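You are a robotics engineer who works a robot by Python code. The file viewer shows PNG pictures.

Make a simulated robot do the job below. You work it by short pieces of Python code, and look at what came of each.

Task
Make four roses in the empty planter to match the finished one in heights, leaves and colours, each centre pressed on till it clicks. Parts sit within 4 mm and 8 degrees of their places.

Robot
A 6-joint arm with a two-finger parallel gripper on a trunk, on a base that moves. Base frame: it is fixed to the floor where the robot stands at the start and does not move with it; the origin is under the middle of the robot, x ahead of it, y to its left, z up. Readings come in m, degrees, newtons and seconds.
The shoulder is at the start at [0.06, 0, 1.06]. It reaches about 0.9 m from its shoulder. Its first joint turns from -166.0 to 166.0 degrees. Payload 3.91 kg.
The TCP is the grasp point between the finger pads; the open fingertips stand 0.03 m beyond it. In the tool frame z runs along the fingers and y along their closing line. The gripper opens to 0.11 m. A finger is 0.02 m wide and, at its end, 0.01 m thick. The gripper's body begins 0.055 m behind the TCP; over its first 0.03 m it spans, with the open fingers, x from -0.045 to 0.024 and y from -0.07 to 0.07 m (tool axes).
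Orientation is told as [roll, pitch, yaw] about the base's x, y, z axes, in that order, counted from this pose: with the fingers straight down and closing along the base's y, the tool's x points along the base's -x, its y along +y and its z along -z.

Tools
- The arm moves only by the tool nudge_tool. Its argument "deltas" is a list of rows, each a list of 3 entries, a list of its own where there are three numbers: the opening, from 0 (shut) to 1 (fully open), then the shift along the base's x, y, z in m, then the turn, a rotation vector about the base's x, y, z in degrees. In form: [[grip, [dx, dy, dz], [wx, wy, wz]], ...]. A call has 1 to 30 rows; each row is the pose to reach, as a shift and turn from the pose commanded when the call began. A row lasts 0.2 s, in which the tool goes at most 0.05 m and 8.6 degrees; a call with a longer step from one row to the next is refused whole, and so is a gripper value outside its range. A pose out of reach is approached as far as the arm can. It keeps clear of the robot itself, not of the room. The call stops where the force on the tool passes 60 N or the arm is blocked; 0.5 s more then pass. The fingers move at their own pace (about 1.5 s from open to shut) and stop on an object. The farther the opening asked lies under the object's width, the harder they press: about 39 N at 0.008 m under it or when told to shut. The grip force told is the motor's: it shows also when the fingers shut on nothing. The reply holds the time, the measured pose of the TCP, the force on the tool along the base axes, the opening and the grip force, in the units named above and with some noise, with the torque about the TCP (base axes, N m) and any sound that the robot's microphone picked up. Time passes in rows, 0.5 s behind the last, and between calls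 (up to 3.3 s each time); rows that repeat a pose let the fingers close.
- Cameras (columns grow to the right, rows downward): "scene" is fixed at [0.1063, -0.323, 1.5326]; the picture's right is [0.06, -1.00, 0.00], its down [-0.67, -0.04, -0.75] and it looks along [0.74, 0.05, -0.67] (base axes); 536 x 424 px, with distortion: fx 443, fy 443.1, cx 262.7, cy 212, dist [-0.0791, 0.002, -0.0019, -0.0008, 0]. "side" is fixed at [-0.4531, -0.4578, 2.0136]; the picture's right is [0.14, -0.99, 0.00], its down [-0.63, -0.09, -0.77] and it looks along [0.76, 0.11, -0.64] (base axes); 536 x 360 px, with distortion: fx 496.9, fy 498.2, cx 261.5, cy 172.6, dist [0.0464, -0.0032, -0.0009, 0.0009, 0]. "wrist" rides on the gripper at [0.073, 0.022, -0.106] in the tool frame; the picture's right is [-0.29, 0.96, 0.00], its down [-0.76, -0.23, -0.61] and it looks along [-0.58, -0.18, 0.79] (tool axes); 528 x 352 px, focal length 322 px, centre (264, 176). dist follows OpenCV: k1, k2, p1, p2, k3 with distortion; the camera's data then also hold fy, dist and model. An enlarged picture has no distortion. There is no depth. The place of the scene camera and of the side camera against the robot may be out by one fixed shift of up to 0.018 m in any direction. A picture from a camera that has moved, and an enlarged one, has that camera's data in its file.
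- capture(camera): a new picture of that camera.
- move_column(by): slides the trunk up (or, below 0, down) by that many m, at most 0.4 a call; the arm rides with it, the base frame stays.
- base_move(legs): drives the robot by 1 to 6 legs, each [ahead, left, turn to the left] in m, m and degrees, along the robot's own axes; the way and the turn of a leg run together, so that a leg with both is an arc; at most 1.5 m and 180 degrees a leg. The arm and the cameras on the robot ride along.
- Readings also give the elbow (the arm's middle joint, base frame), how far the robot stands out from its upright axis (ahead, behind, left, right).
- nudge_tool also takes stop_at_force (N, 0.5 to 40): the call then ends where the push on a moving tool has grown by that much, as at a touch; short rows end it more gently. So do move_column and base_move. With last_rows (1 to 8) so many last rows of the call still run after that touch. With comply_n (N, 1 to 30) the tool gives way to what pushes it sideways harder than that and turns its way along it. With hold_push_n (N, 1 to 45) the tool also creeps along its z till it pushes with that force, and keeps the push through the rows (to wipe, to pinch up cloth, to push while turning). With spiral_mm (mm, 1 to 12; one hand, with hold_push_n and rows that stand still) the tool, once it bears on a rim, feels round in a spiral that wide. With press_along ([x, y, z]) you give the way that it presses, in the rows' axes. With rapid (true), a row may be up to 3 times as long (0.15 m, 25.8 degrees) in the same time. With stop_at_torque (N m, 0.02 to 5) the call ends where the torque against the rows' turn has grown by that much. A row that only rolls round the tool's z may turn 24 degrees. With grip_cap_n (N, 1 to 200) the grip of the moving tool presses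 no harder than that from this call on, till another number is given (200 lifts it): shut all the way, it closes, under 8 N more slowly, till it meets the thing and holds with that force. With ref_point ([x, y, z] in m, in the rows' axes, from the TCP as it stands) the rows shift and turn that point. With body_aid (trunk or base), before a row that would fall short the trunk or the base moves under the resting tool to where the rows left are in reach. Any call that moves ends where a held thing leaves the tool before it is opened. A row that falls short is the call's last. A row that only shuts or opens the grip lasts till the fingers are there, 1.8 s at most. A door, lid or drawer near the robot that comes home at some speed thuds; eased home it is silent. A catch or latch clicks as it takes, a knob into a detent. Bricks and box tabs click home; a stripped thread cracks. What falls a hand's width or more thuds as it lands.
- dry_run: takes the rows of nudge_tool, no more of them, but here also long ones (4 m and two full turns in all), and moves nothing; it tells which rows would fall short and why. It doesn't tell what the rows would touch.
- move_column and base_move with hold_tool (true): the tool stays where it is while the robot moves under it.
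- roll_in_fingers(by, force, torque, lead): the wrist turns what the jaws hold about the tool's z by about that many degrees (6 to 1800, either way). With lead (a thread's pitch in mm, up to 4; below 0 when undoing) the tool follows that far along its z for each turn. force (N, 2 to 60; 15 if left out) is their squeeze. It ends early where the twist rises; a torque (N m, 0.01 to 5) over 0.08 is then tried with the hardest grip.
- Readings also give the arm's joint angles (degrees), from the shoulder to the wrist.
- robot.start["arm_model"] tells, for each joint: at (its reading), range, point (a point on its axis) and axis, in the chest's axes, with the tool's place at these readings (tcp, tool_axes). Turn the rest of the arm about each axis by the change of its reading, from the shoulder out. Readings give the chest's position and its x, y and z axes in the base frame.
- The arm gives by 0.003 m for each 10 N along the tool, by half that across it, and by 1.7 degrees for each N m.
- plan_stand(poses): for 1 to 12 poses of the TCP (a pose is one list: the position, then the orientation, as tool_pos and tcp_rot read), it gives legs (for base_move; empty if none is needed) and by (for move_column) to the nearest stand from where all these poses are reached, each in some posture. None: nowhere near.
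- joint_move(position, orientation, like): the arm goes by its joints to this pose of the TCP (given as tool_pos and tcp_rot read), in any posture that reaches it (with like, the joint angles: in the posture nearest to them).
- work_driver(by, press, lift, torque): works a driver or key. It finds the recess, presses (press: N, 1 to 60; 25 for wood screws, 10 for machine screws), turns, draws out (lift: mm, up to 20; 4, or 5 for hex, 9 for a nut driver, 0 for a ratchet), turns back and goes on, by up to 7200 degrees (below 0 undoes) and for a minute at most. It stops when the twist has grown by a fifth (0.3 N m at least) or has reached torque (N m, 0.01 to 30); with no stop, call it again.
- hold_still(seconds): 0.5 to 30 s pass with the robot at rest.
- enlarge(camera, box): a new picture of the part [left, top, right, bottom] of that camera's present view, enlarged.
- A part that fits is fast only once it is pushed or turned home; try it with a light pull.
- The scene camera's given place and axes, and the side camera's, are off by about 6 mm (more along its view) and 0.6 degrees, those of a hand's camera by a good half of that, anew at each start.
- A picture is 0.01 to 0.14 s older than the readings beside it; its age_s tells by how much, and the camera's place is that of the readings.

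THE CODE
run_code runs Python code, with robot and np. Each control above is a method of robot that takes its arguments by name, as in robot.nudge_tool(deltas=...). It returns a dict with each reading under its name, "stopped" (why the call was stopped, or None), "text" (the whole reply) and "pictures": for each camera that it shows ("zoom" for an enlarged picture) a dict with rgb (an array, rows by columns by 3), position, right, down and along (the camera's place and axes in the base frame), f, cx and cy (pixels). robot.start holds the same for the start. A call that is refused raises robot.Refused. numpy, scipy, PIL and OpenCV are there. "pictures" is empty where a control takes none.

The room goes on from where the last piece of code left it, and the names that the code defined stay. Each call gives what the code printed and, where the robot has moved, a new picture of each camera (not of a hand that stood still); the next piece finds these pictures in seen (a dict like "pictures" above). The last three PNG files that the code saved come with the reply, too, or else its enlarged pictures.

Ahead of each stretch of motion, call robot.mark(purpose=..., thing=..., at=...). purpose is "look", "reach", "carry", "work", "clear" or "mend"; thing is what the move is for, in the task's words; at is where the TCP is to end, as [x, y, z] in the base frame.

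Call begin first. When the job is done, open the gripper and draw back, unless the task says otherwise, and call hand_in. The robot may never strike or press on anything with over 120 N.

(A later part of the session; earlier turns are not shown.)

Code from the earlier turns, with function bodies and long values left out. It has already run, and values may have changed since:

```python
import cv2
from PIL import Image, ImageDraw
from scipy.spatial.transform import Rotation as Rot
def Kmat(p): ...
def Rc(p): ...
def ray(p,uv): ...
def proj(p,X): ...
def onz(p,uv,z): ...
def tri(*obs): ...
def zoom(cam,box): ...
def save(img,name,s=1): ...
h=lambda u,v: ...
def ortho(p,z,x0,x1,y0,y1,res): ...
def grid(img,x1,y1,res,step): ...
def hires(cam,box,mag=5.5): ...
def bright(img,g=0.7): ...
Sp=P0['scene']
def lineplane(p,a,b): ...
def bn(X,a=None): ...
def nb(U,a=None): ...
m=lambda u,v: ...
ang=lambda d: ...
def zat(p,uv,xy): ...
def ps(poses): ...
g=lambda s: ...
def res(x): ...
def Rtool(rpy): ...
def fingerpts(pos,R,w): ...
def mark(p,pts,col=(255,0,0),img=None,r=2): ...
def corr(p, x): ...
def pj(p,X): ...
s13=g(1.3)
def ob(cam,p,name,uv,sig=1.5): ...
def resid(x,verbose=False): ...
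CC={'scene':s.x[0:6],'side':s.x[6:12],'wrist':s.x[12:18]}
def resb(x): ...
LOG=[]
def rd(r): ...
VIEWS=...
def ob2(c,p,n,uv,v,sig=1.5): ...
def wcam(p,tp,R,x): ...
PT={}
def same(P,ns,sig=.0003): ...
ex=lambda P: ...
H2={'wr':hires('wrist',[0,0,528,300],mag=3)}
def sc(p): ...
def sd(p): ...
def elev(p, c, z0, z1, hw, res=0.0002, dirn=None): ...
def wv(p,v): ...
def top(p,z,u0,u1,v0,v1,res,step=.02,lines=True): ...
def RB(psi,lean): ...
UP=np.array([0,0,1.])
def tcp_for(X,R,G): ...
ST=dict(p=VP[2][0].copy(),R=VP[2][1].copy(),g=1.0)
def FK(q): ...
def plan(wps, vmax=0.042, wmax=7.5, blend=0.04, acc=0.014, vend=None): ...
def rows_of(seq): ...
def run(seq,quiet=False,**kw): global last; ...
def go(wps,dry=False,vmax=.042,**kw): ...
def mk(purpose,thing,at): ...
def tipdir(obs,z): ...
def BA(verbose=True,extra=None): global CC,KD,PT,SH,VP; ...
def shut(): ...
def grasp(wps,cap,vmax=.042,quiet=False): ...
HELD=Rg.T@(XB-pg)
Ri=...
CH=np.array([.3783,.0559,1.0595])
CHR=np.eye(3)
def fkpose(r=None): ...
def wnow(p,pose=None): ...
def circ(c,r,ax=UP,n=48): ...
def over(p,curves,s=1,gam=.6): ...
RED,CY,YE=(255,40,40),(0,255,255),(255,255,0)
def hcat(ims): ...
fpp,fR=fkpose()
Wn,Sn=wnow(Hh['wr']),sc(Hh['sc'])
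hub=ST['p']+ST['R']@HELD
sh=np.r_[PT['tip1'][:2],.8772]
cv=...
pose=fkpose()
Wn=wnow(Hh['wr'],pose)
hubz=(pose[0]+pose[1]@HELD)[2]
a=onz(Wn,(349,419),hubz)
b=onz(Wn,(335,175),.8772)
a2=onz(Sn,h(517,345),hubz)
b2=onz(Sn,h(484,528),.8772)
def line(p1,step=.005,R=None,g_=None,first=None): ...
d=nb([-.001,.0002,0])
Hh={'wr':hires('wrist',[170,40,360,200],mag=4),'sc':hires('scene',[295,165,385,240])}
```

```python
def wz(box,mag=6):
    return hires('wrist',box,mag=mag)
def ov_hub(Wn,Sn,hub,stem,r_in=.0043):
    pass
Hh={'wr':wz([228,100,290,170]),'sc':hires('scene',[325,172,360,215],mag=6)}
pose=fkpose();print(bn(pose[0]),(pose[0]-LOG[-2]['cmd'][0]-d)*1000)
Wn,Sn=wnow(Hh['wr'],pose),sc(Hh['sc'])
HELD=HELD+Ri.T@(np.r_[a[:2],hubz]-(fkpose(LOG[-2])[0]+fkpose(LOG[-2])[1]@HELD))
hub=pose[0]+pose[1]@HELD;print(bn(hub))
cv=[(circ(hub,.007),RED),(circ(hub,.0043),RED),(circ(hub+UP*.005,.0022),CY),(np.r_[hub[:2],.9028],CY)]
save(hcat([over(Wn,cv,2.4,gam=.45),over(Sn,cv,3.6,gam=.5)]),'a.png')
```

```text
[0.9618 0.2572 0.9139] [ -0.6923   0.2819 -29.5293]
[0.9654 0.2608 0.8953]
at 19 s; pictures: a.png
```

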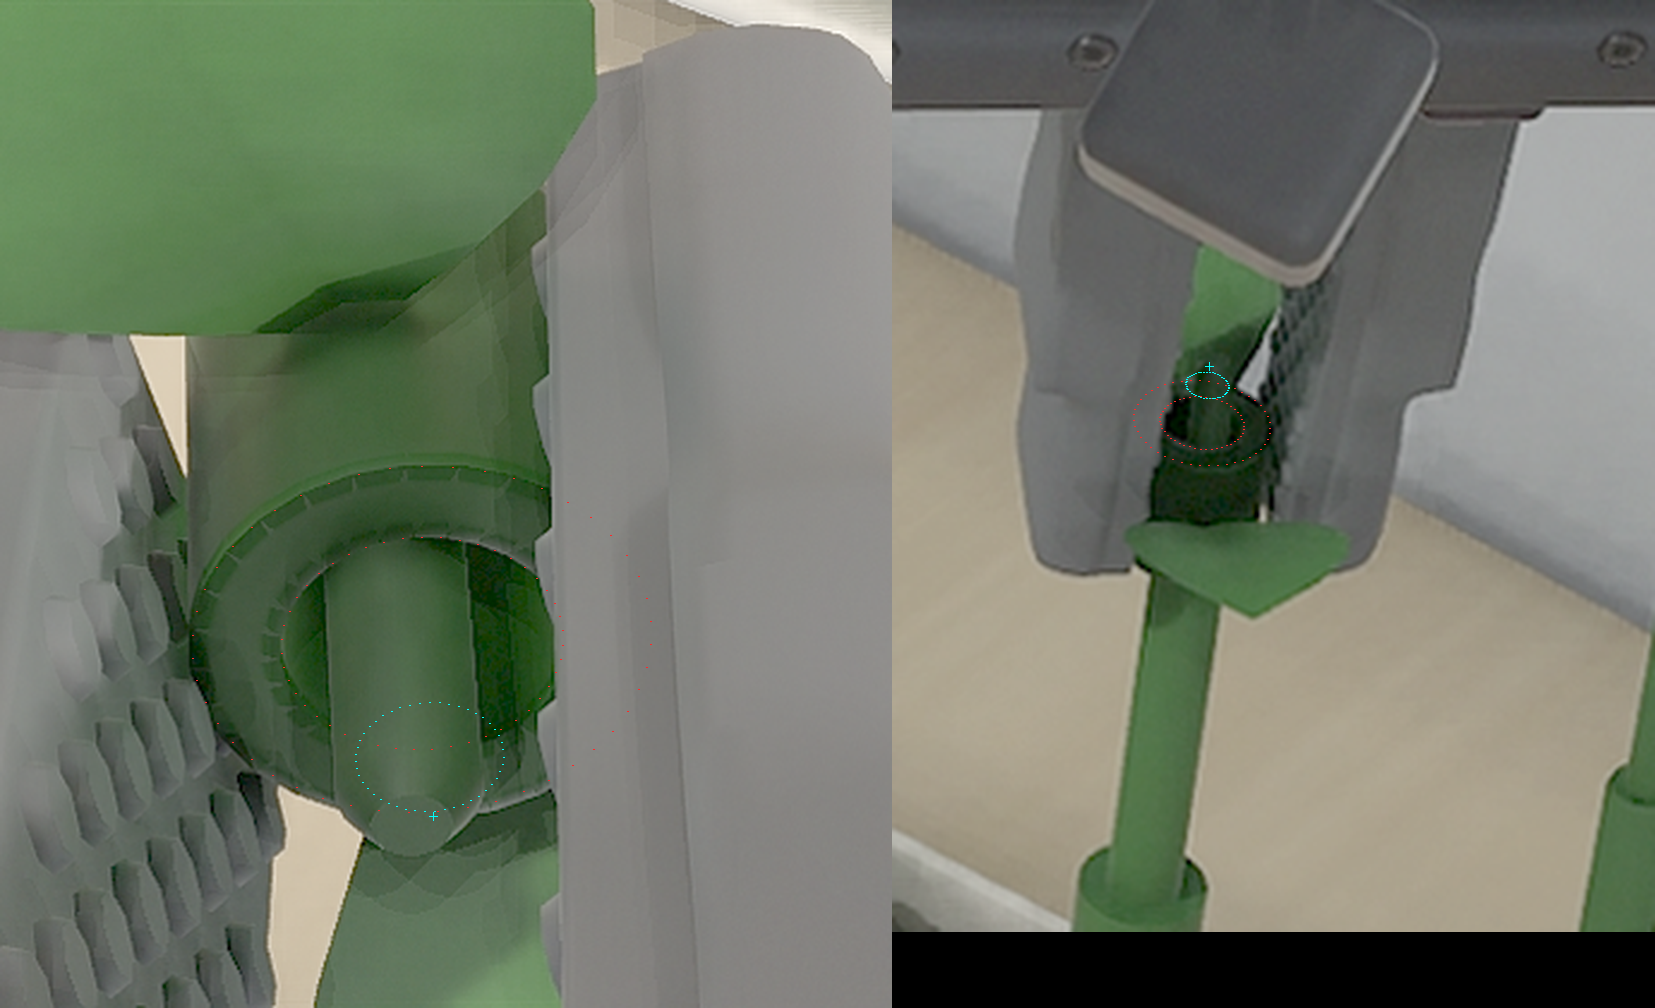

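```python
H5={'wr':hires('wrist',[40,0,360,130],mag=5),'sc':hires('scene',[305,140,425,275],mag=6)}
print(H5['wr']['rgb'].shape)
save(bright(H5['wr']['rgb'],.6),'a.png');save(bright(H5['sc']['rgb'],.6),'b.png',1.5)
```

```text
(650, 1600, 3)
at 19 s; pictures: a.png, b.png
```

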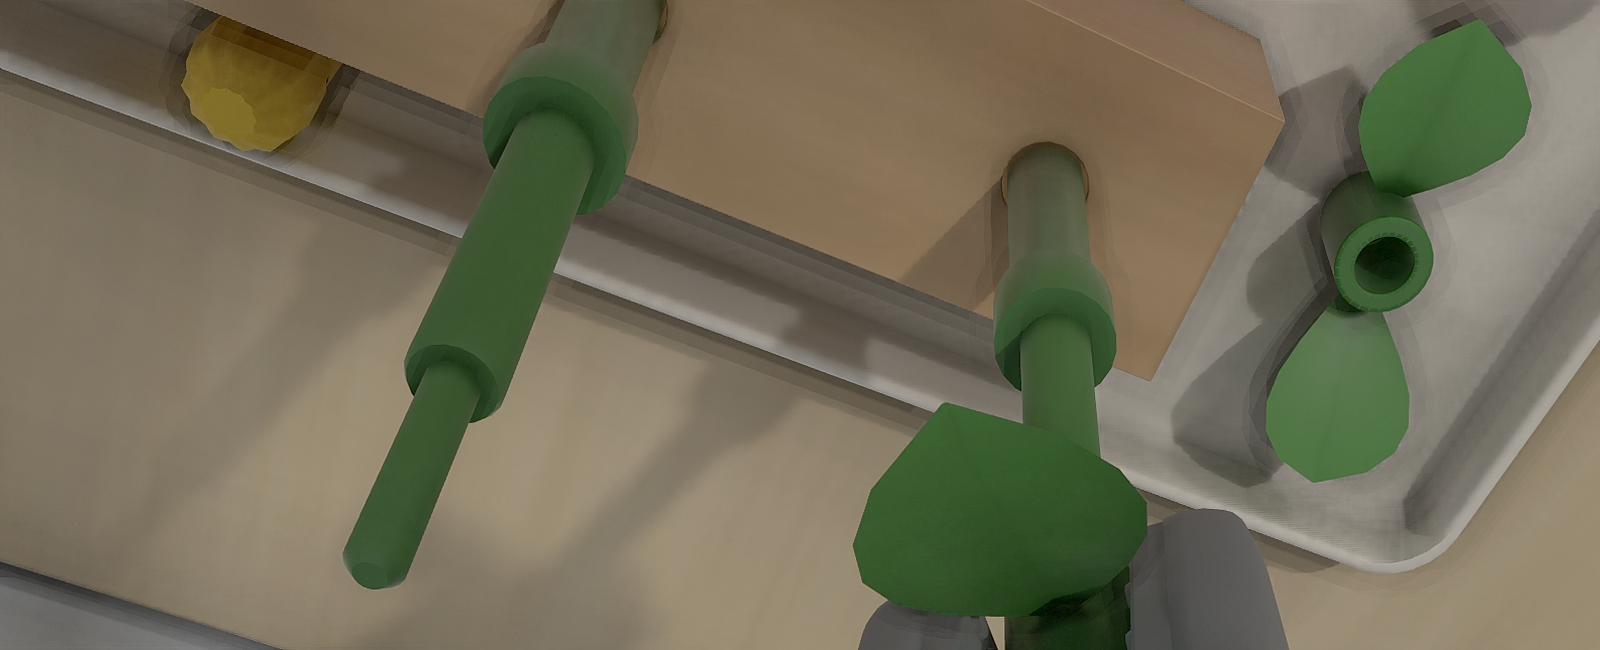

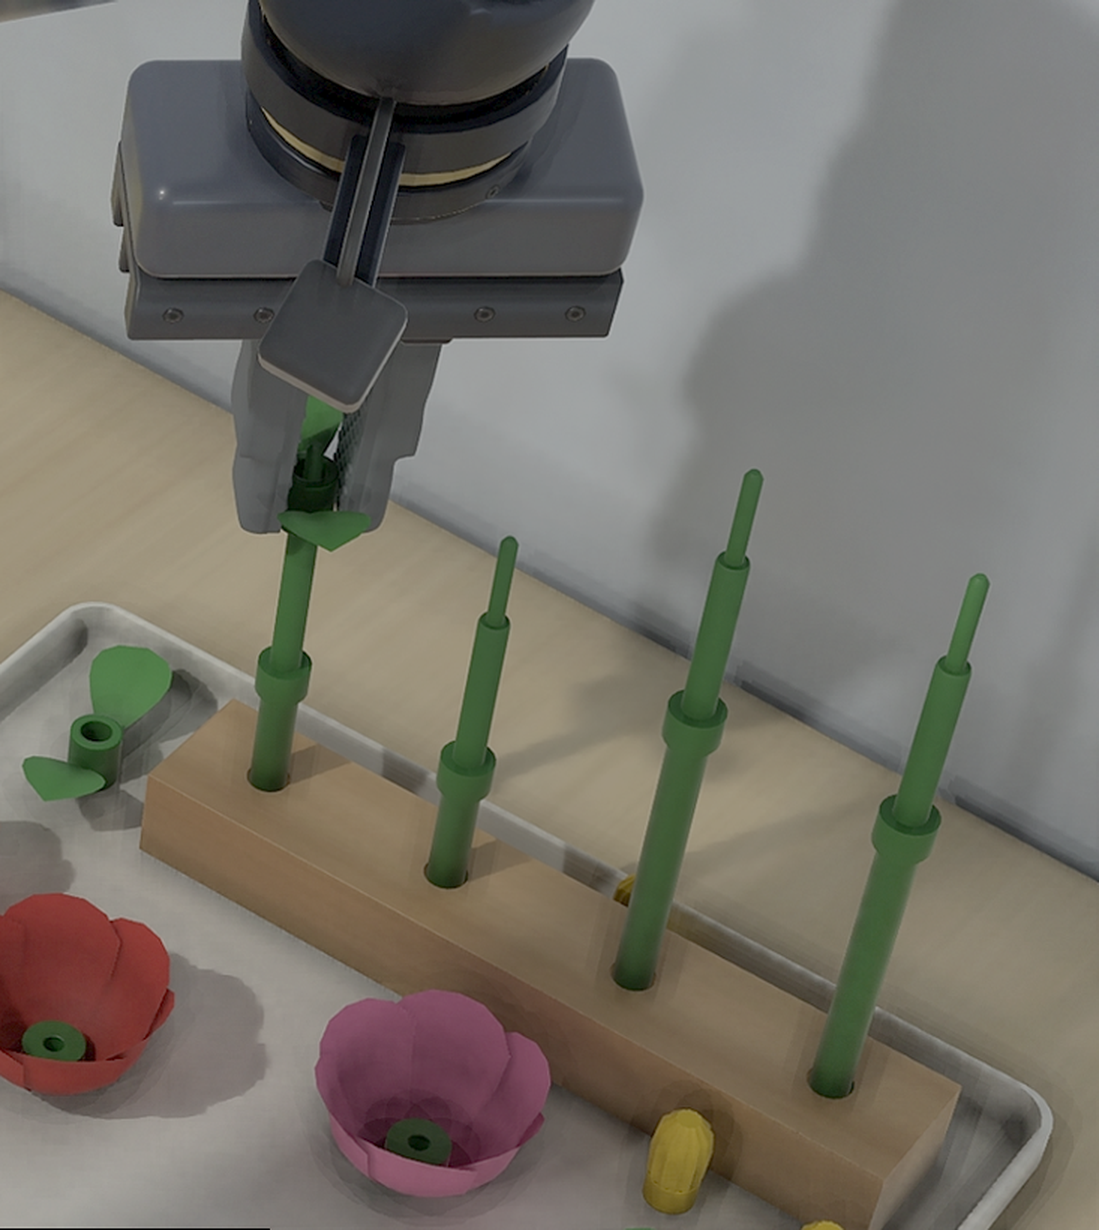

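```python
VIEWS[5]=dict(p=pose[0].copy(),R=pose[1].copy(),sp=.0005,sr=.15,w=.0138)
s15=g(1.5)
for n,a_,b_ in [('leafD',(1384,265),(96,731)),('blkN',(1284,121),(148,775)),('blkF',(1152,380),(235,701)),('top2',(370,575),(510,539)),('sh2',(451,383),(494,621)),('col2',(555,146),(466,760)),('col1',(1055,340),(285,665)),('hole1',(1045,181),(269,777))]:
    ob2('wrist',H5['wr'],n,a_,5,2.5);ob2('scene',H5['sc'],n,s15(*b_),5,1.)
for n,q in [('T:s+out',(173,315)),('T:s-in',(485,314)),('T:s-out',(575,313))]: ob2('scene',H5['sc'],n,s15(*q),5,1.)
for n,a_,b_ in [('hole2',(282,539),(446,874)),('hole3',(167,507),(633,976)),('hole4',(45,475),(831,1084))]:
    ob2('wrist',H2['wr'],n,a_,2,2);ob2('scene',H5['sc'],n,s15(*b_),5,1.)
ob2('wrist',H5['wr'],'c4',(231,114),5,2.5);ob2('wrist',H2['wr'],'c4',(202,559),2,2)
def vert(P,ns,sig=.0003):
    X=np.array([P[n][:2] for n in ns]);return list(((X-X.mean(0))/sig).ravel())
ex2=lambda P:ex(P)+same(P,['blkN','blkF','hole1','hole2','hole3','hole4'],.0002)+vert(P,['top2','sh2','col2','hole2','tip2'])+same(P,['col1','col2'],.0002)
BA(extra=ex2)
for n in ['leafD','leafB','blkN','blkF','hole1','col1','hole2','col2','sh2','top2','hole3','hole4','c4','sock1','sock4']: print(n,bn(PT[n]))
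Wn=wnow(Hh['wr'],VP[5]);s24=g(2.4)
hubz=(VP[5][0]+VP[5][1]@HELD)[2]
a=onz(Wn,s24(421,643),hubz);b=onz(Wn,s24(412,825),PT['top2'][2]);print(bn(a),bn(b),bn(b-a)*1000)
```

```text
scene [-9.2418 -3.6149 19.3517] [-0.0944 -0.005   0.1421]
side [-7.2027 -0.322   7.3745] [-0.0222 -0.1792 -0.0969]
wrist [-3.9573  2.2006  4.7988] [0.0786 0.2741 0.1623]
KD [-0.3787  0.9503 -0.0928]
view 0 [ 0.0317 -0.1065  0.0169] [-0.0043 -0.0085 -0.0088]
view 1 [ 0.0567  1.1101 -0.1283] [0.0157 0.0177 0.0176]
view 2 [-0.0227  0.0896  0.2146] [ 0.0189  0.016  -0.0291]
view 3 [-0.2481  0.0854 -0.1558] [ 0.0142 -0.0869  0.075 ]
view 5 [ 0.0394 -0.1498  0.0258] [0.0256 0.1109 0.017 ]
leafD [0.9567 0.3105 0.7797]
leafB [0.7879 0.192  0.7797]
blkN [0.9427 0.2824 0.7918]
blkF [0.9821 0.2846 0.7918]
hole1 [0.9636 0.2586 0.7919]
col1 [0.9638 0.2588 0.8324]
hole2 [0.9673 0.2039 0.7919]
col2 [0.9673 0.204  0.8324]
sh2 [0.9672 0.2039 0.8791]
top2 [0.9673 0.204  0.9051]
hole3 [0.9704 0.1489 0.7919]
hole4 [0.9736 0.0937 0.7919]
c4 [1.0033 0.1649 0.7881]
sock1 [0.9113 0.7131 0.8191]
sock4 [0.8902 0.4744 0.8191]
[0.9654 0.2606 0.8953] [0.9641 0.2592 0.9051] [-1.2445 -1.4076  9.8397]
at 19 s; pictures: none, as the robot has not moved
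```

```python
import re
ST['p']=np.r_[(LOG[-2]['cmd'][0]+d)[:2],pose[0][2]];ST['R']=Ri.copy()
def run(seq,quiet=False,**kw):
    global last
    while seq:
        part,seq=seq[:30],seq[30:];p0=ST['p'].copy()
        r=robot.nudge_tool(deltas=rows_of(part),**kw);last=r
        LOG.append({k:v for k,v in r.items() if k!='pictures'})
        if r['stopped']:
            LOG[-1]['cmd']=None;fp_,fR_=fkpose(r);mm=re.search(r'row (\d+)',r['stopped']);k=int(mm.group(1))-1 if mm else len(part)-1
            if "row's line" in r['stopped']:
                a_=p0 if k==0 else part[k-1][0];e=part[k][0]-a_;e=e/max(np.linalg.norm(e),1e-9)
                ST.update(p=a_+e*((fp_-a_)@e),R=part[k][1],g=part[k][2])
            else: ST.update(p=fp_,R=fR_,g=part[k][2])
            print('STOPPED',r['stopped']);break
        ST.update(p=np.array(part[-1][0]),R=part[-1][1],g=part[-1][2]);LOG[-1]['cmd']=(ST['p'].copy(),ST['R'].copy())
    if not quiet:
        fp_,fR_=fkpose(r)
        print('t',r['t'],'fk',bn(fp_),'fk-cmd',np.round(bn(fp_-ST['p'])*1000,1),'read-cmd',np.round(bn(np.array(r['tool_pos'])-ST['p'])*1000,1),'rot',np.round(np.degrees(Rot.from_matrix(fR_@ST['R'].T).as_rotvec()),1),'F',r['ft_force'],'w',r['width'],'gf',r['gripper_force'],'q',r['joint angles'],'trunk',r['trunk travel left (down, up)'])
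        extra=[l for l in r['text'].split('\n') if l.split(':')[0] not in('t','tool_pos','tcp_rot','ft_force','moment','width','gripper_force','joint angles','elbow','trunk travel left (down, up)','robot x, y, heading','stands out','chest position','chest axes','stops so far',"joints allow a turn about the tool's z of") and not l.startswith('stopped in')]
        if extra: print(extra)
    return r
d=nb([-.0012,-.0013,0])
r=run(line(ST['p']+d-UP*(.8953-.8489),first=ST['p']+d+UP*.0007),stop_at_force=5)
Hh={'wr':hires('wrist',[170,40,360,200],mag=4),'sc':hires('scene',[295,165,385,240])}
save(hcat([bright(Hh['wr']['rgb']),cv2.resize(bright(Hh['sc']['rgb']),None,fx=1.55,fy=1.55,interpolation=cv2.INTER_CUBIC)]),'a.png')
```

```text
STOPPED stopped in row 3: the force on the tool changed by as much as was asked; the commanded pose now lies on the row's line, as far along as the tool got
t 20.0 fk [0.9613 0.2549 0.9144] fk-cmd [-0.  -1.2  0. ] read-cmd [ 1.6  0.2 -0.8] rot [ 0.1 -0.2 -0.1] F [0.1, 0.1, 0.4] w 0.0138 gf 18.8 q [49.9, 68.8, 0.0, 33.9, 8.7, 71.5, -56.1] trunk [-0.5, 0.09]
at 20 s; pictures: scene, wrist, side, a.png
```

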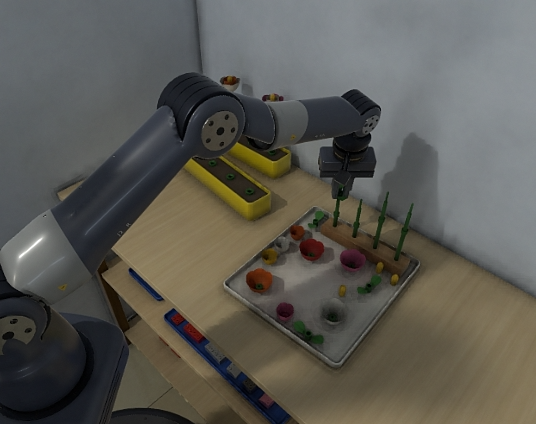

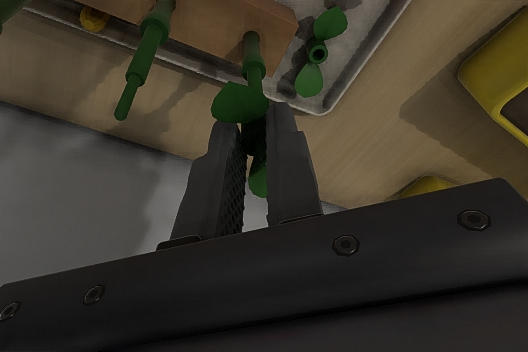

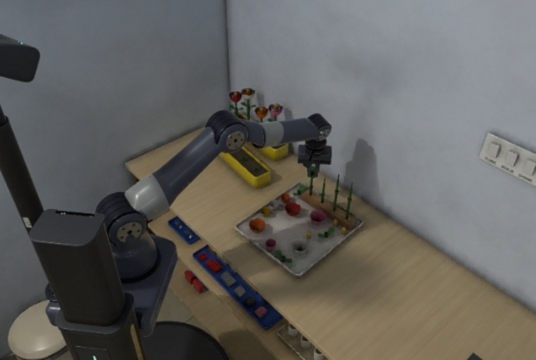

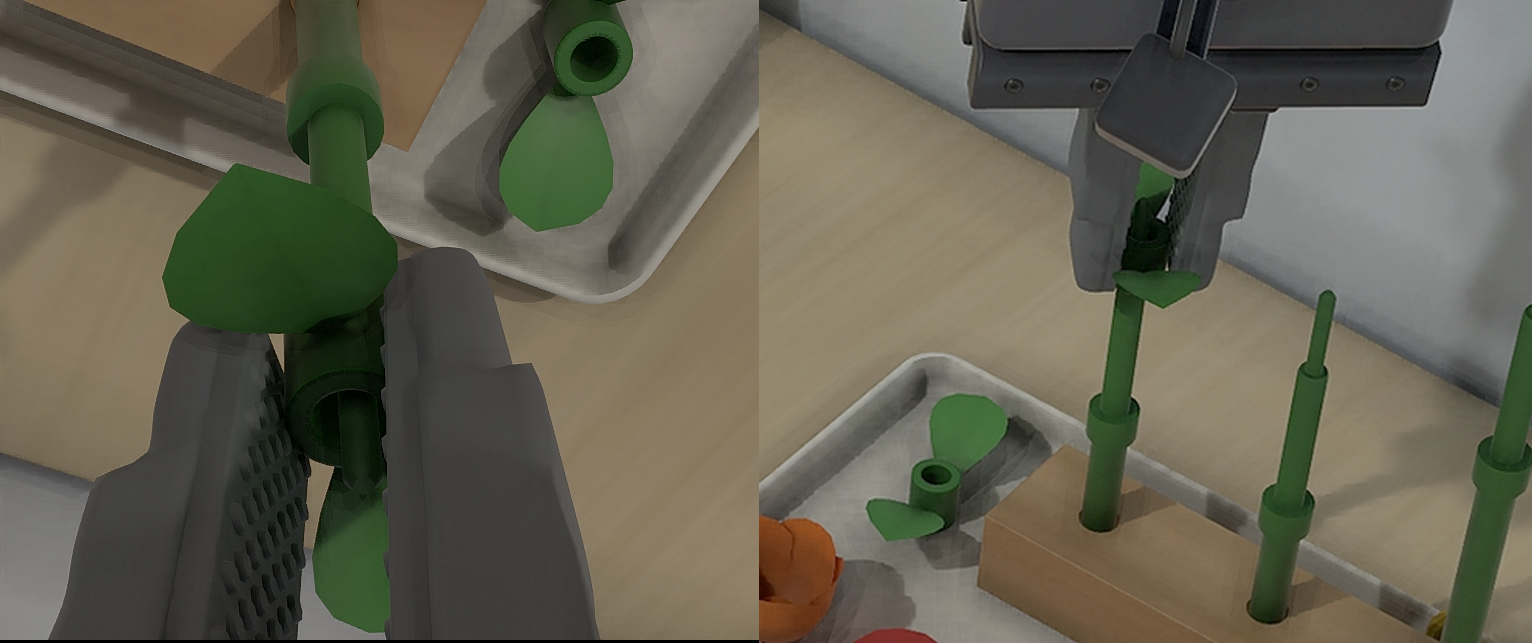

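```python
def spiral(mm,push,n=3,quiet=False):
    global last
    r=robot.nudge_tool(deltas=[[round(ST['g'],4),[0,0,0],[0,0,0]]]*n,hold_push_n=push,spiral_mm=mm,press_along=[0,0,-1]);last=r
    LOG.append({k:v for k,v in r.items() if k!='pictures'});LOG[-1]['cmd']=None
    fp_,fR_=fkpose(r);print('moved',bn(fp_-ST['p'])*1000,'rot',np.degrees(Rot.from_matrix(fR_@ST['R'].T).as_rotvec()),'fk',bn(fp_),'t',r['t'],'F',r['ft_force'],'w',r['width'])
    ST['p']=fp_
    print([l for l in r['text'].split('\n') if l.split(':')[0] not in('t','tool_pos','tcp_rot','ft_force','moment','width','gripper_force','joint angles','elbow','trunk travel left (down, up)','robot x, y, heading','stands out','chest position','chest axes','stops so far',"joints allow a turn about the tool's z of")])
    return r
mk('work','leaves onto the first short stem',ST['p']-UP*.047)
r=spiral(3,5)
Hh={'wr':hires('wrist',[170,40,360,200],mag=4),'sc':hires('scene',[295,165,385,240])}
save(hcat([bright(Hh['wr']['rgb']),cv2.resize(bright(Hh['sc']['rgb']),None,fx=1.55,fy=1.55,interpolation=cv2.INTER_CUBIC)]),'a.png')
```

```text
moved [ -0.2669   0.1396 -46.7827] rot [-0.155  -0.1754 -1.1072] fk [0.9611 0.2563 0.8677] t 41.5 F [-0.1, 0.4, 6.0] w 0.0138
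['mean force: [-0.05, 0.18, 3.88]', 'the tool went since the first touch: [0.0013, 0.0016, -0.0001]']
at 42 s; pictures: scene, wrist, side, a.png
```

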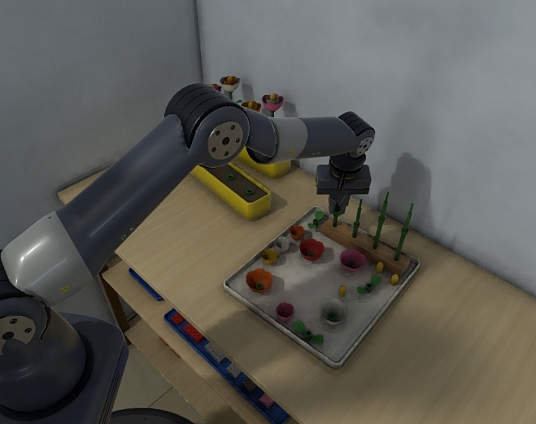

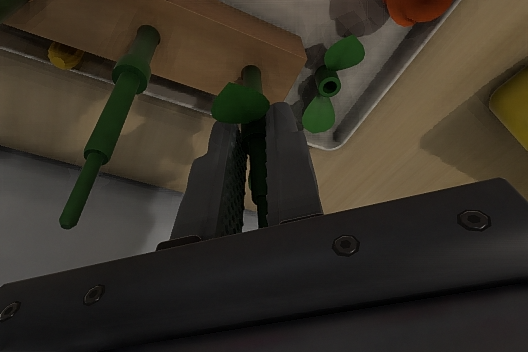

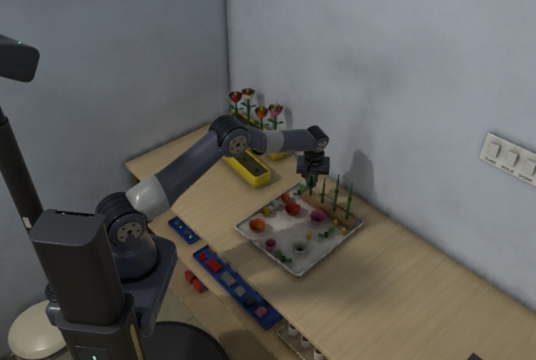

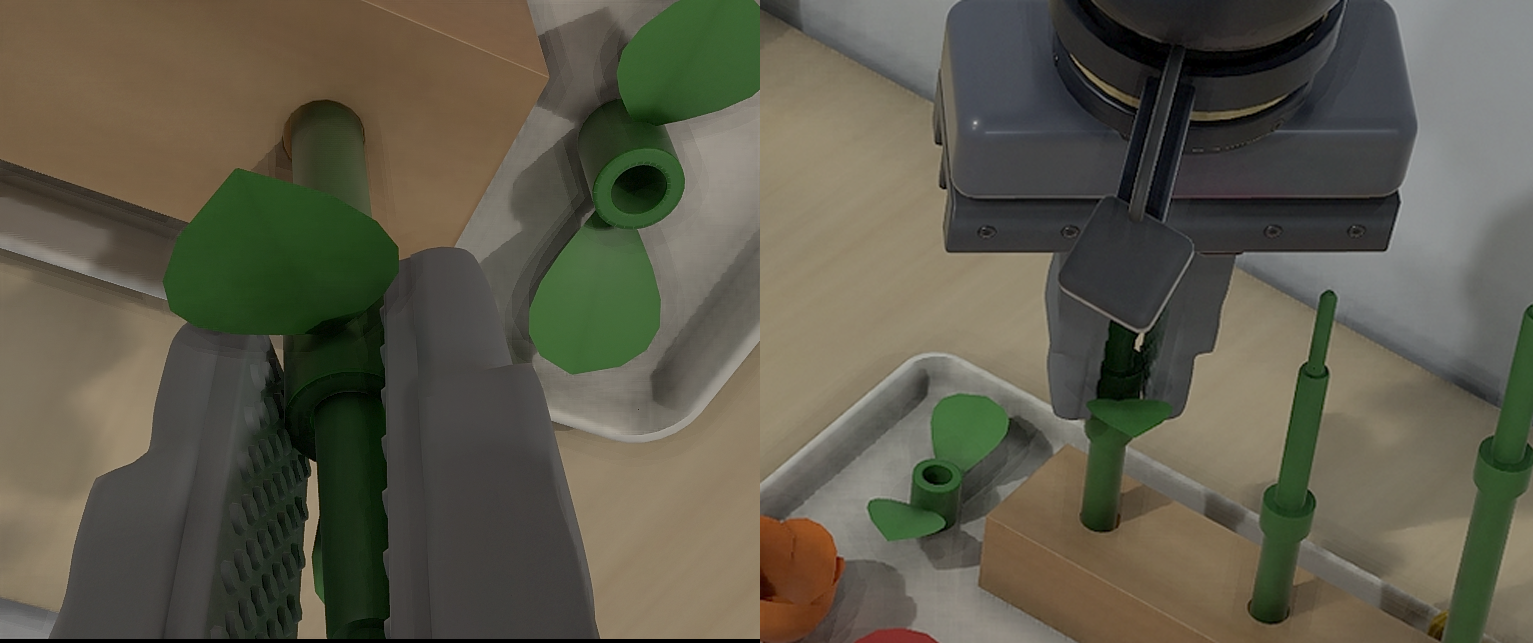

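```python
pose=fkpose();ST['R']=(Rot.from_euler('z',-1.0,degrees=True)).as_matrix()@Ri;ST['p']=pose[0]-UP*.001
GS=np.array([0,0,.023]);XS=nb([.9638,.2592,.8692])
def around(X,G,psi0,l0,psi1,l1,g0,g1,n=6):
    return [(tcp_for(X,RB(psi0+(psi1-psi0)*k/n,l0+(l1-l0)*k/n),G),RB(psi0+(psi1-psi0)*k/n,l0+(l1-l0)*k/n),g0+(g1-g0)*k/n,0) for k in range(1,n+1)]
mk('clear','leaves on the first short stem',ST['p']+UP*.025)
run([(ST['p'].copy(),ST['R'].copy(),.27)],quiet=True)
Rs_=RB(-22,18);pgs=tcp_for(XS,Rs_,GS)
mk('reach','first short stem',pgs)
wp=[(tcp_for(XS+UP*.002,RB(44,10),GS),RB(44,10),.27,0)]+around(XS+UP*.001,GS,44,10,-22,18,.27,.22)
wp[-1]=(pgs,Rs_,.22)
seq=plan(wp);r=run(seq+[seq[-1]])
Hh={'wr':hires('wrist',[120,20,400,220],mag=3.5),'sc':hires('scene',[295,165,385,240])}
save(hcat([bright(Hh['wr']['rgb']),cv2.resize(bright(Hh['sc']['rgb']),None,fx=1.55,fy=1.55,interpolation=cv2.INTER_CUBIC)]),'a.png')
```

```text
t 45.7 fk [0.9575 0.263  0.8891] fk-cmd [ 0.3  1.2 -2. ] read-cmd [ 1.   3.2 -2. ] rot [-0.1 -0.   0.7] F [0.4, 0.1, -0.4] w 0.0249 gf 0.0 q [45.1, 63.4, 0.0, 50.9, -7.1, 48.6, 21.1] trunk [-0.5, 0.09]
at 46 s; pictures: scene, wrist, side, a.png
```

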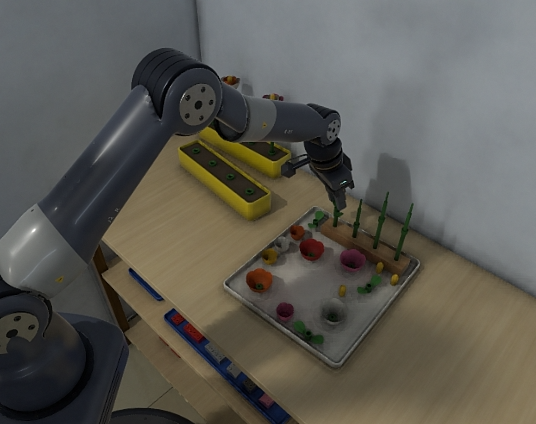

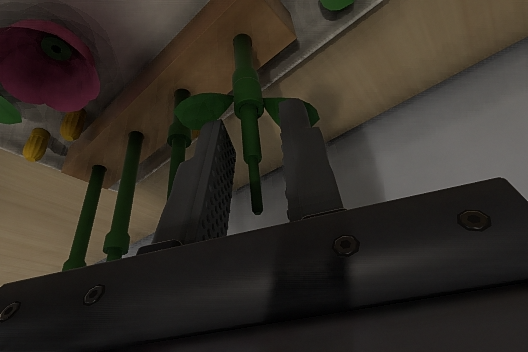

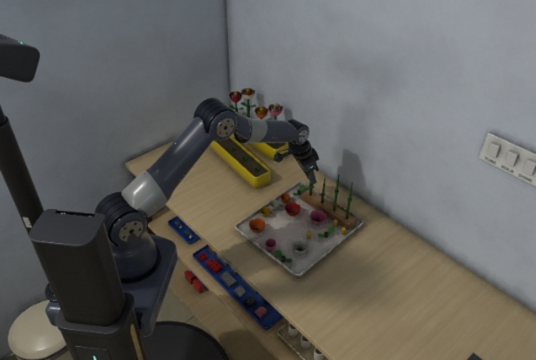

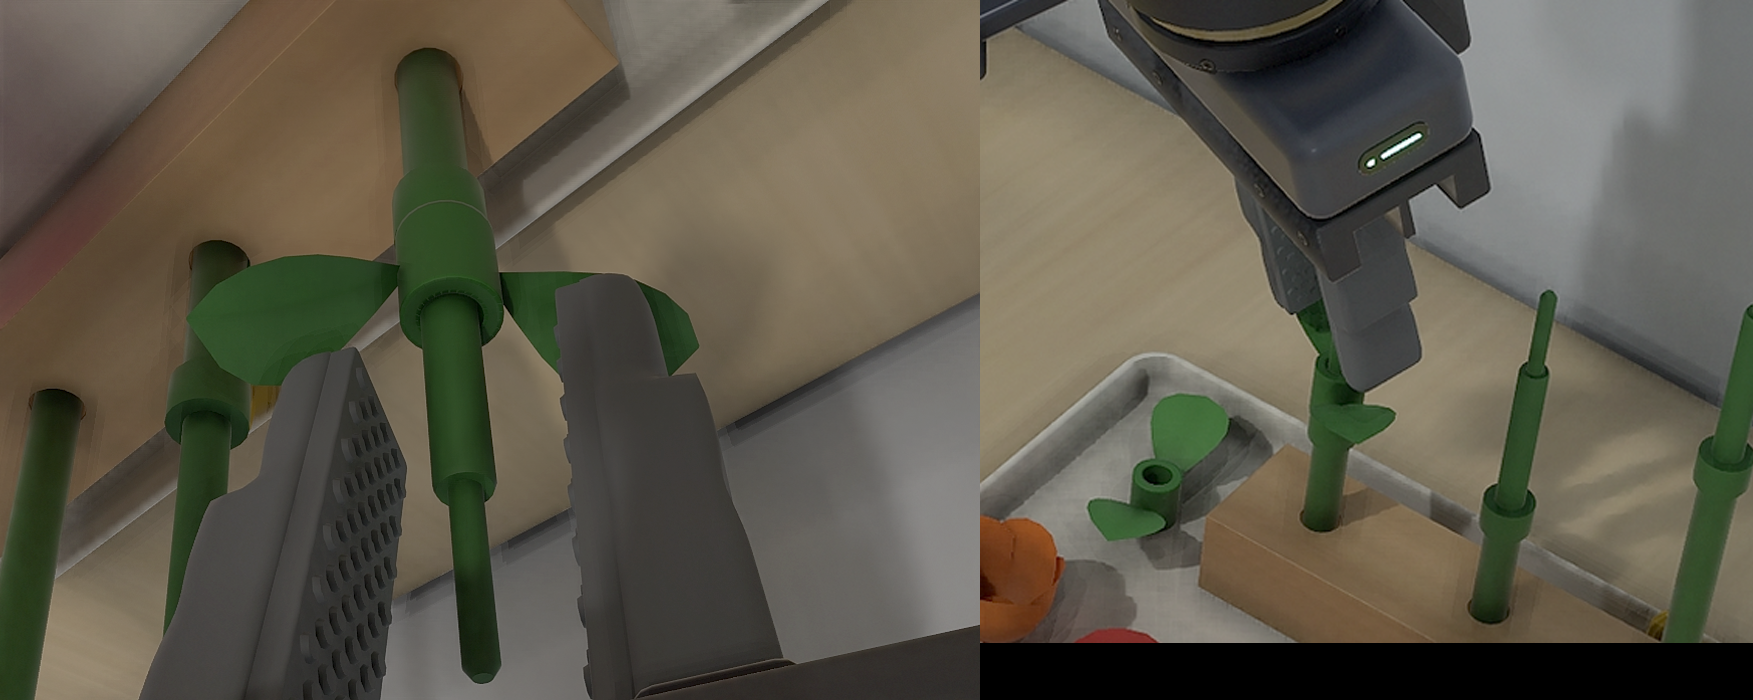

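```python
pose=fkpose();ST['R']=(Rot.from_euler('z',1.0,degrees=True)).as_matrix()@ST['R'];ST['p']=pose[0].copy()
Wn,Sn=wnow(Hh['wr'],pose),sc(Hh['sc'])
t_=onz(Wn,(482,678),.9051);s_=onz(Wn,(466,492),.8791);h_=onz(Wn,(429,70),.7919);print(bn(t_),bn(s_),bn(h_))
print('tool frame',pose[1].T@(t_-pose[0]),pose[1].T@(s_-pose[0]))
l1=onz(Wn,(187,321),.8515);l2=onz(Wn,(698,342),.8515);print('leaves',ang(bn(l2-l1)),np.linalg.norm(l2-l1),bn((l1+l2)/2))
print(bn(onz(Wn,(616,62),.7918)),bn(PT['blkF']),bn(onz(Wn,(220,258),.7919)),bn(PT['hole2']),bn(onz(Wn,(57,403),.7919)),bn(PT['hole3']))
```

```text
[0.9635 0.2579 0.9051] [0.964  0.2578 0.8791] [0.9627 0.2592 0.7919]
tool frame [-0.012  -0.0026 -0.0129] [-0.0044 -0.0026  0.012 ]
leaves 44.321823533494765 0.06984991622425102 [0.964  0.258  0.8515]
[0.982  0.2838 0.7918] [0.9821 0.2846 0.7918] [0.9662 0.2042 0.7919] [0.9673 0.2039 0.7919] [0.9695 0.1491 0.7919] [0.9704 0.1489 0.7919]
at 46 s; pictures: none, as the robot has not moved
```

```python
XS=nb([.9637,.258,.8692]);pgs=tcp_for(XS,ST['R'],GS)
r=run([(pgs,ST['R'].copy(),.22),(pgs,ST['R'].copy(),.22),(pgs,ST['R'].copy(),0.)],grip_cap_n=35)
assert .004<r['width']<.010
pose=fkpose();VG=pose
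Hg={'wr':hires('wrist',[200,20,320,220],mag=4)}
Rk=ST['R'].copy();Rp=Rot.from_euler('z',112-44.3,degrees=True).as_matrix()@Rk
Xp=np.r_[PT['sock1'][:2],.9325];pp=tcp_for(Xp,Rp,GS)
wp=[(pgs+UP*.042,Rk,0,0),(pgs+UP*.085,Rk,0,.04),(pp+UP*.03+nb([-.005,-.04,0]),Rp,0,.03),(pp+UP*.015,Rp,0,.012),(pp,Rp,0)]
go(wp,dry=True)
mk('carry','first short stem with its leaves',pp-UP*.04)
seq=line(pgs+UP*.006,step=.003)+line(pgs+UP*.036,step=.01,first=pgs+UP*.012)
p_keep=ST['p'].copy();ST['p']=seq[-1][0].copy();seq+=plan(wp[1:]);ST['p']=p_keep
r=run(seq)
def pics(wbox,X,half=(30,38),wm=4,ss=2):
    u,v=proj(sc(Sp),X)
    return {'wr':hires('wrist',wbox,mag=wm),'sc':hires('scene',[u-half[0],v-half[1],u+half[0],v+half[1]],mag=6)}
Hh=pics([180,0,330,220],Xp-UP*.05)
save(hcat([bright(Hh['wr']['rgb']),cv2.resize(bright(Hh['sc']['rgb']),None,fx=2,fy=2,interpolation=cv2.INTER_CUBIC)]),'a.png')
```

```text
t 47.5 fk [0.956  0.2614 0.8912] fk-cmd [-1.1  0.8  0.1] read-cmd [-0.   0.9 -0.1] rot [-0.  -0.  -0.2] F [0.1, 0.3, -0.7] w 0.0064 gf 35.9 q [45.3, 63.0, 0.0, 51.3, -6.9, 48.6, 20.7] trunk [-0.5, 0.09]
['mean force: [0.1, -0.22, 0.14]']
17 every row is in reach
t 52.7 fk [0.9074 0.7078 0.9549] fk-cmd [ 0.9 -0.2  0.5] read-cmd [-0.8  2.1 -0.5] rot [-0.2 -0.  -0.1] F [0.8, -0.4, 0.0] w 0.0064 gf 36.0 q [10.7, 69.0, 0.0, 27.6, 5.2, 66.1, -17.7] trunk [-0.5, 0.09]
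at 53 s; pictures: scene, wrist, side, a.png
```

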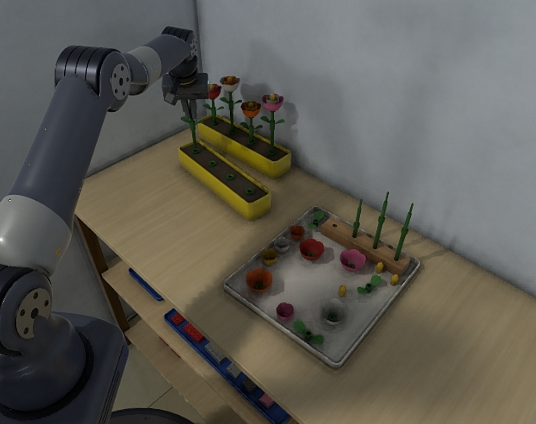

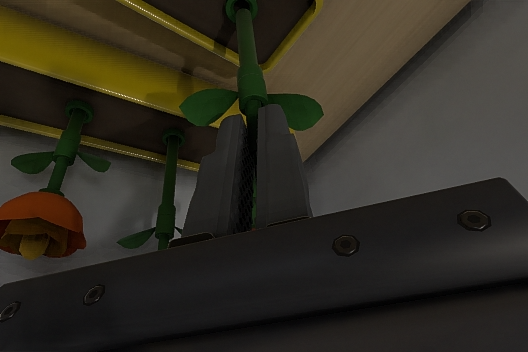

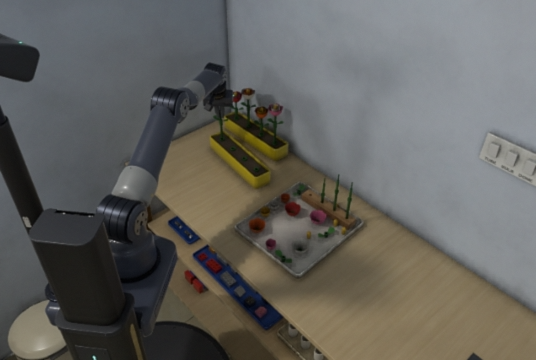

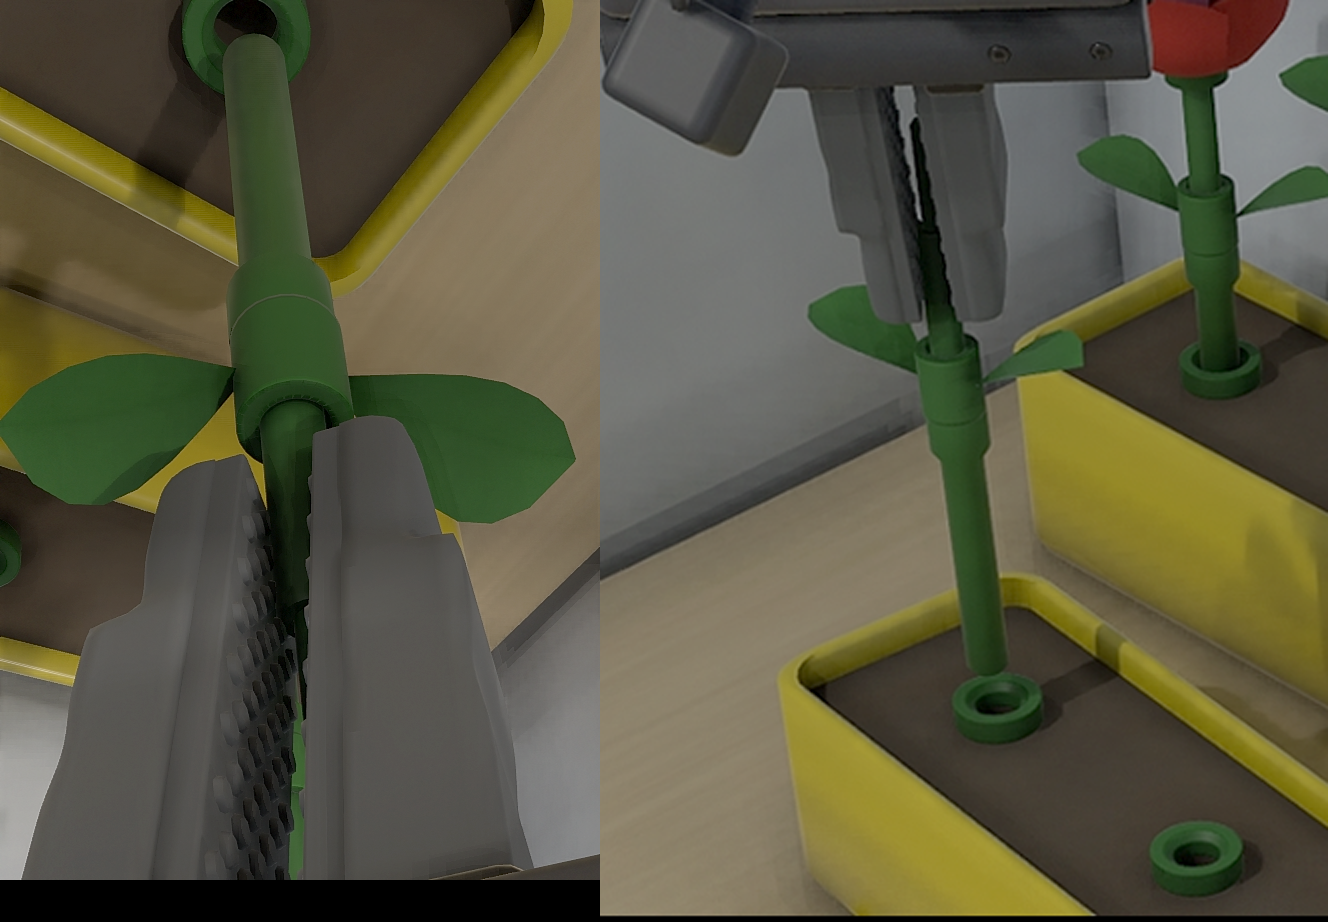

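```python
pose=fkpose();Wn,Sn=wnow(Hh['wr'],pose),sc(Hh['sc'])
G_=pose[0]+pose[1]@GS;print(bn(G_))
colz=G_[2]-(.8692-.8324)
c_=onz(Wn,(285,341),colz);print('collar',bn(c_))
so=PT['sock1']
cv=[(circ(so,.0105),CY),(circ(so,.0075),CY),(circ(np.r_[G_[:2],colz],.007),RED),(circ(np.r_[G_[:2],colz+.016],.007),RED),(circ(np.r_[G_[:2],colz-.065],.005),YE),(circ(PT['sock2'],.0105),CY)]
Hh['wr2']=hires('wrist',[205,0,300,125],mag=6)
save(hcat([over(wnow(Hh['wr2'],pose),cv,1.3),over(Sn,cv,3)[400:,300:]]),'a.png')
l1=onz(Wn,(-2,432),colz+.019);l2=onz(Wn,(576,459),colz+.019);print('leaves',ang(bn(l2-l1)),np.linalg.norm(l2-l1),bn((l1+l2)/2))
```

```text
[0.9123 0.7129 0.933 ]
collar [0.9131 0.7136 0.8962]
leaves 112.12029399679889 0.06995970200016571 [0.9132 0.714  0.9152]
at 53 s; pictures: a.png
```

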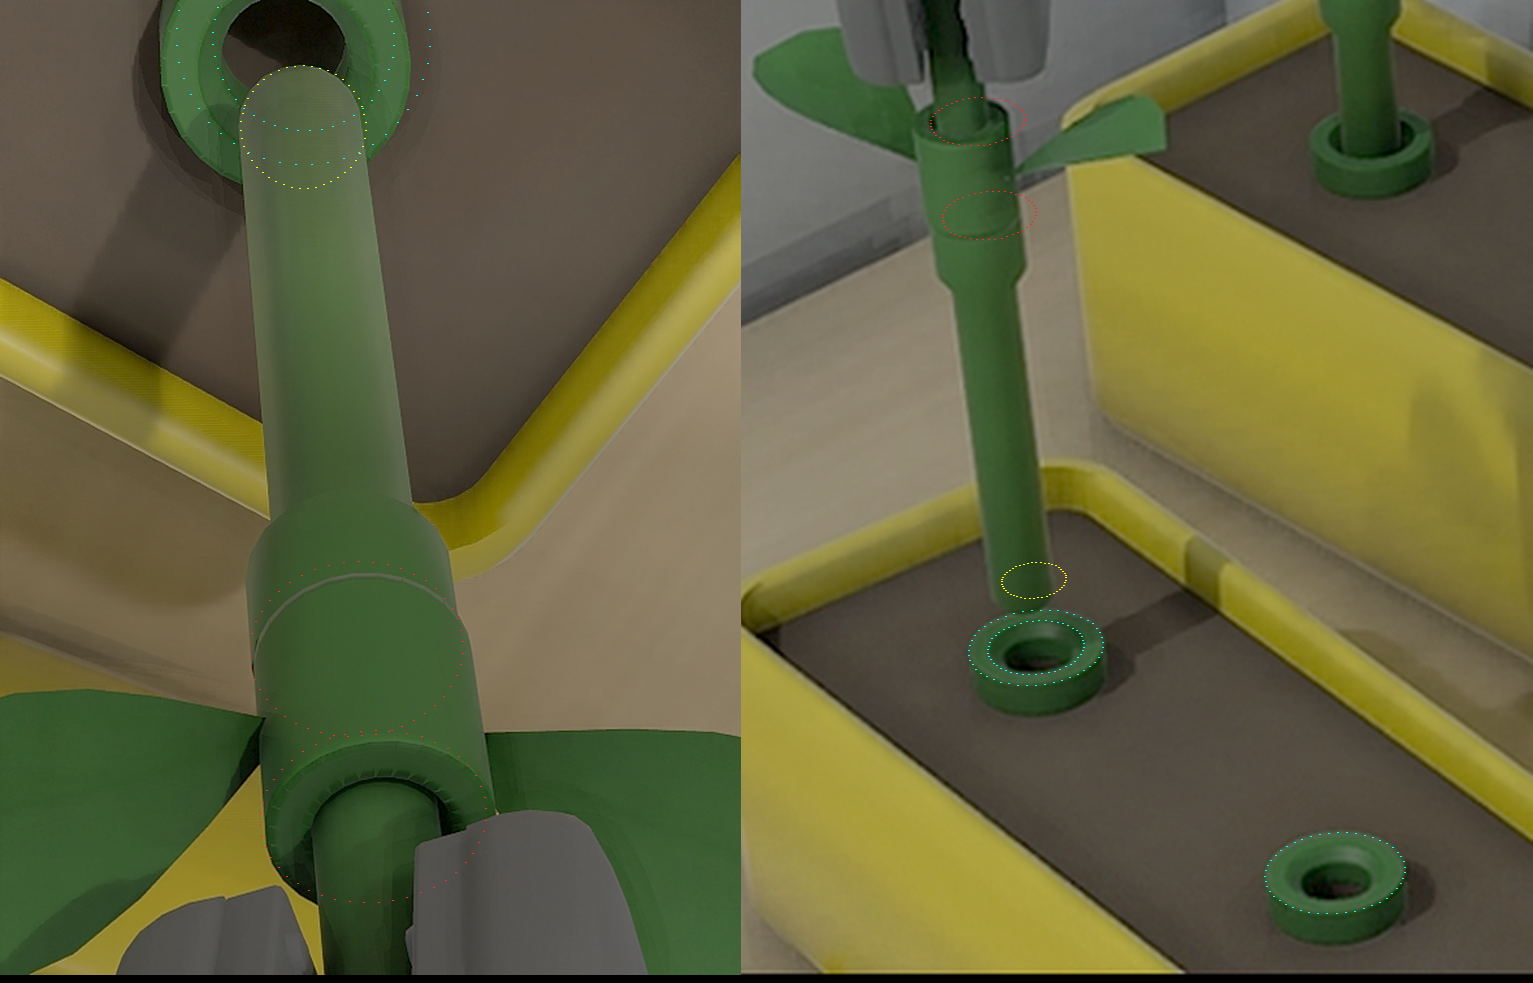

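```python
W_=wnow(Hh['wr2'],pose)
a=onz(W_,s13(301,126),colz-.0665);b=onz(W_,s13(284.5,62),.8191);print(bn(a),bn(b),bn(b-a)*1000)
V6=dict(p=(pose[0]+np.array(last['tool_pos']))/2,R=pose[1].copy(),sp=.001,sr=.15,w=.0064);VIEWS[6]=V6
ob2('wrist',Hh['wr2'],'sock1',s13(284.5,62),6,3)
ob2('scene',Hh['sc'],'T:s-in',h(399,54),6,1);ob2('scene',Hh['sc'],'T:s-out',h(500,51),6,1)
d=np.r_[(b-a)[:2],0]
r=run(line(ST['p']+d-UP*(colz-.8545+.002),first=ST['p']+d-UP*.002),stop_at_force=7)
Hh=pics([180,0,330,220],Xp-UP*.07)
save(hcat([bright(Hh['wr']['rgb']),cv2.resize(bright(Hh['sc']['rgb']),None,fx=2,fy=2,interpolation=cv2.INTER_CUBIC)]),'a.png')
```

```text
[0.9129 0.7131 0.8297] [0.9135 0.7124 0.8191] [  0.5995  -0.6067 -10.5881]
t 55.8 fk [0.9081 0.7066 0.9114] fk-cmd [ 1.1 -0.7  0.7] read-cmd [-1.5  3.6  2.3] rot [-0.3 -0.1 -0.2] F [1.7, 0.5, -0.4] w 0.0064 gf 35.9 q [10.8, 71.6, 0.0, 30.0, 5.4, 61.0, -18.3] trunk [-0.5, 0.09]
at 56 s; pictures: scene, wrist, side, a.png
```

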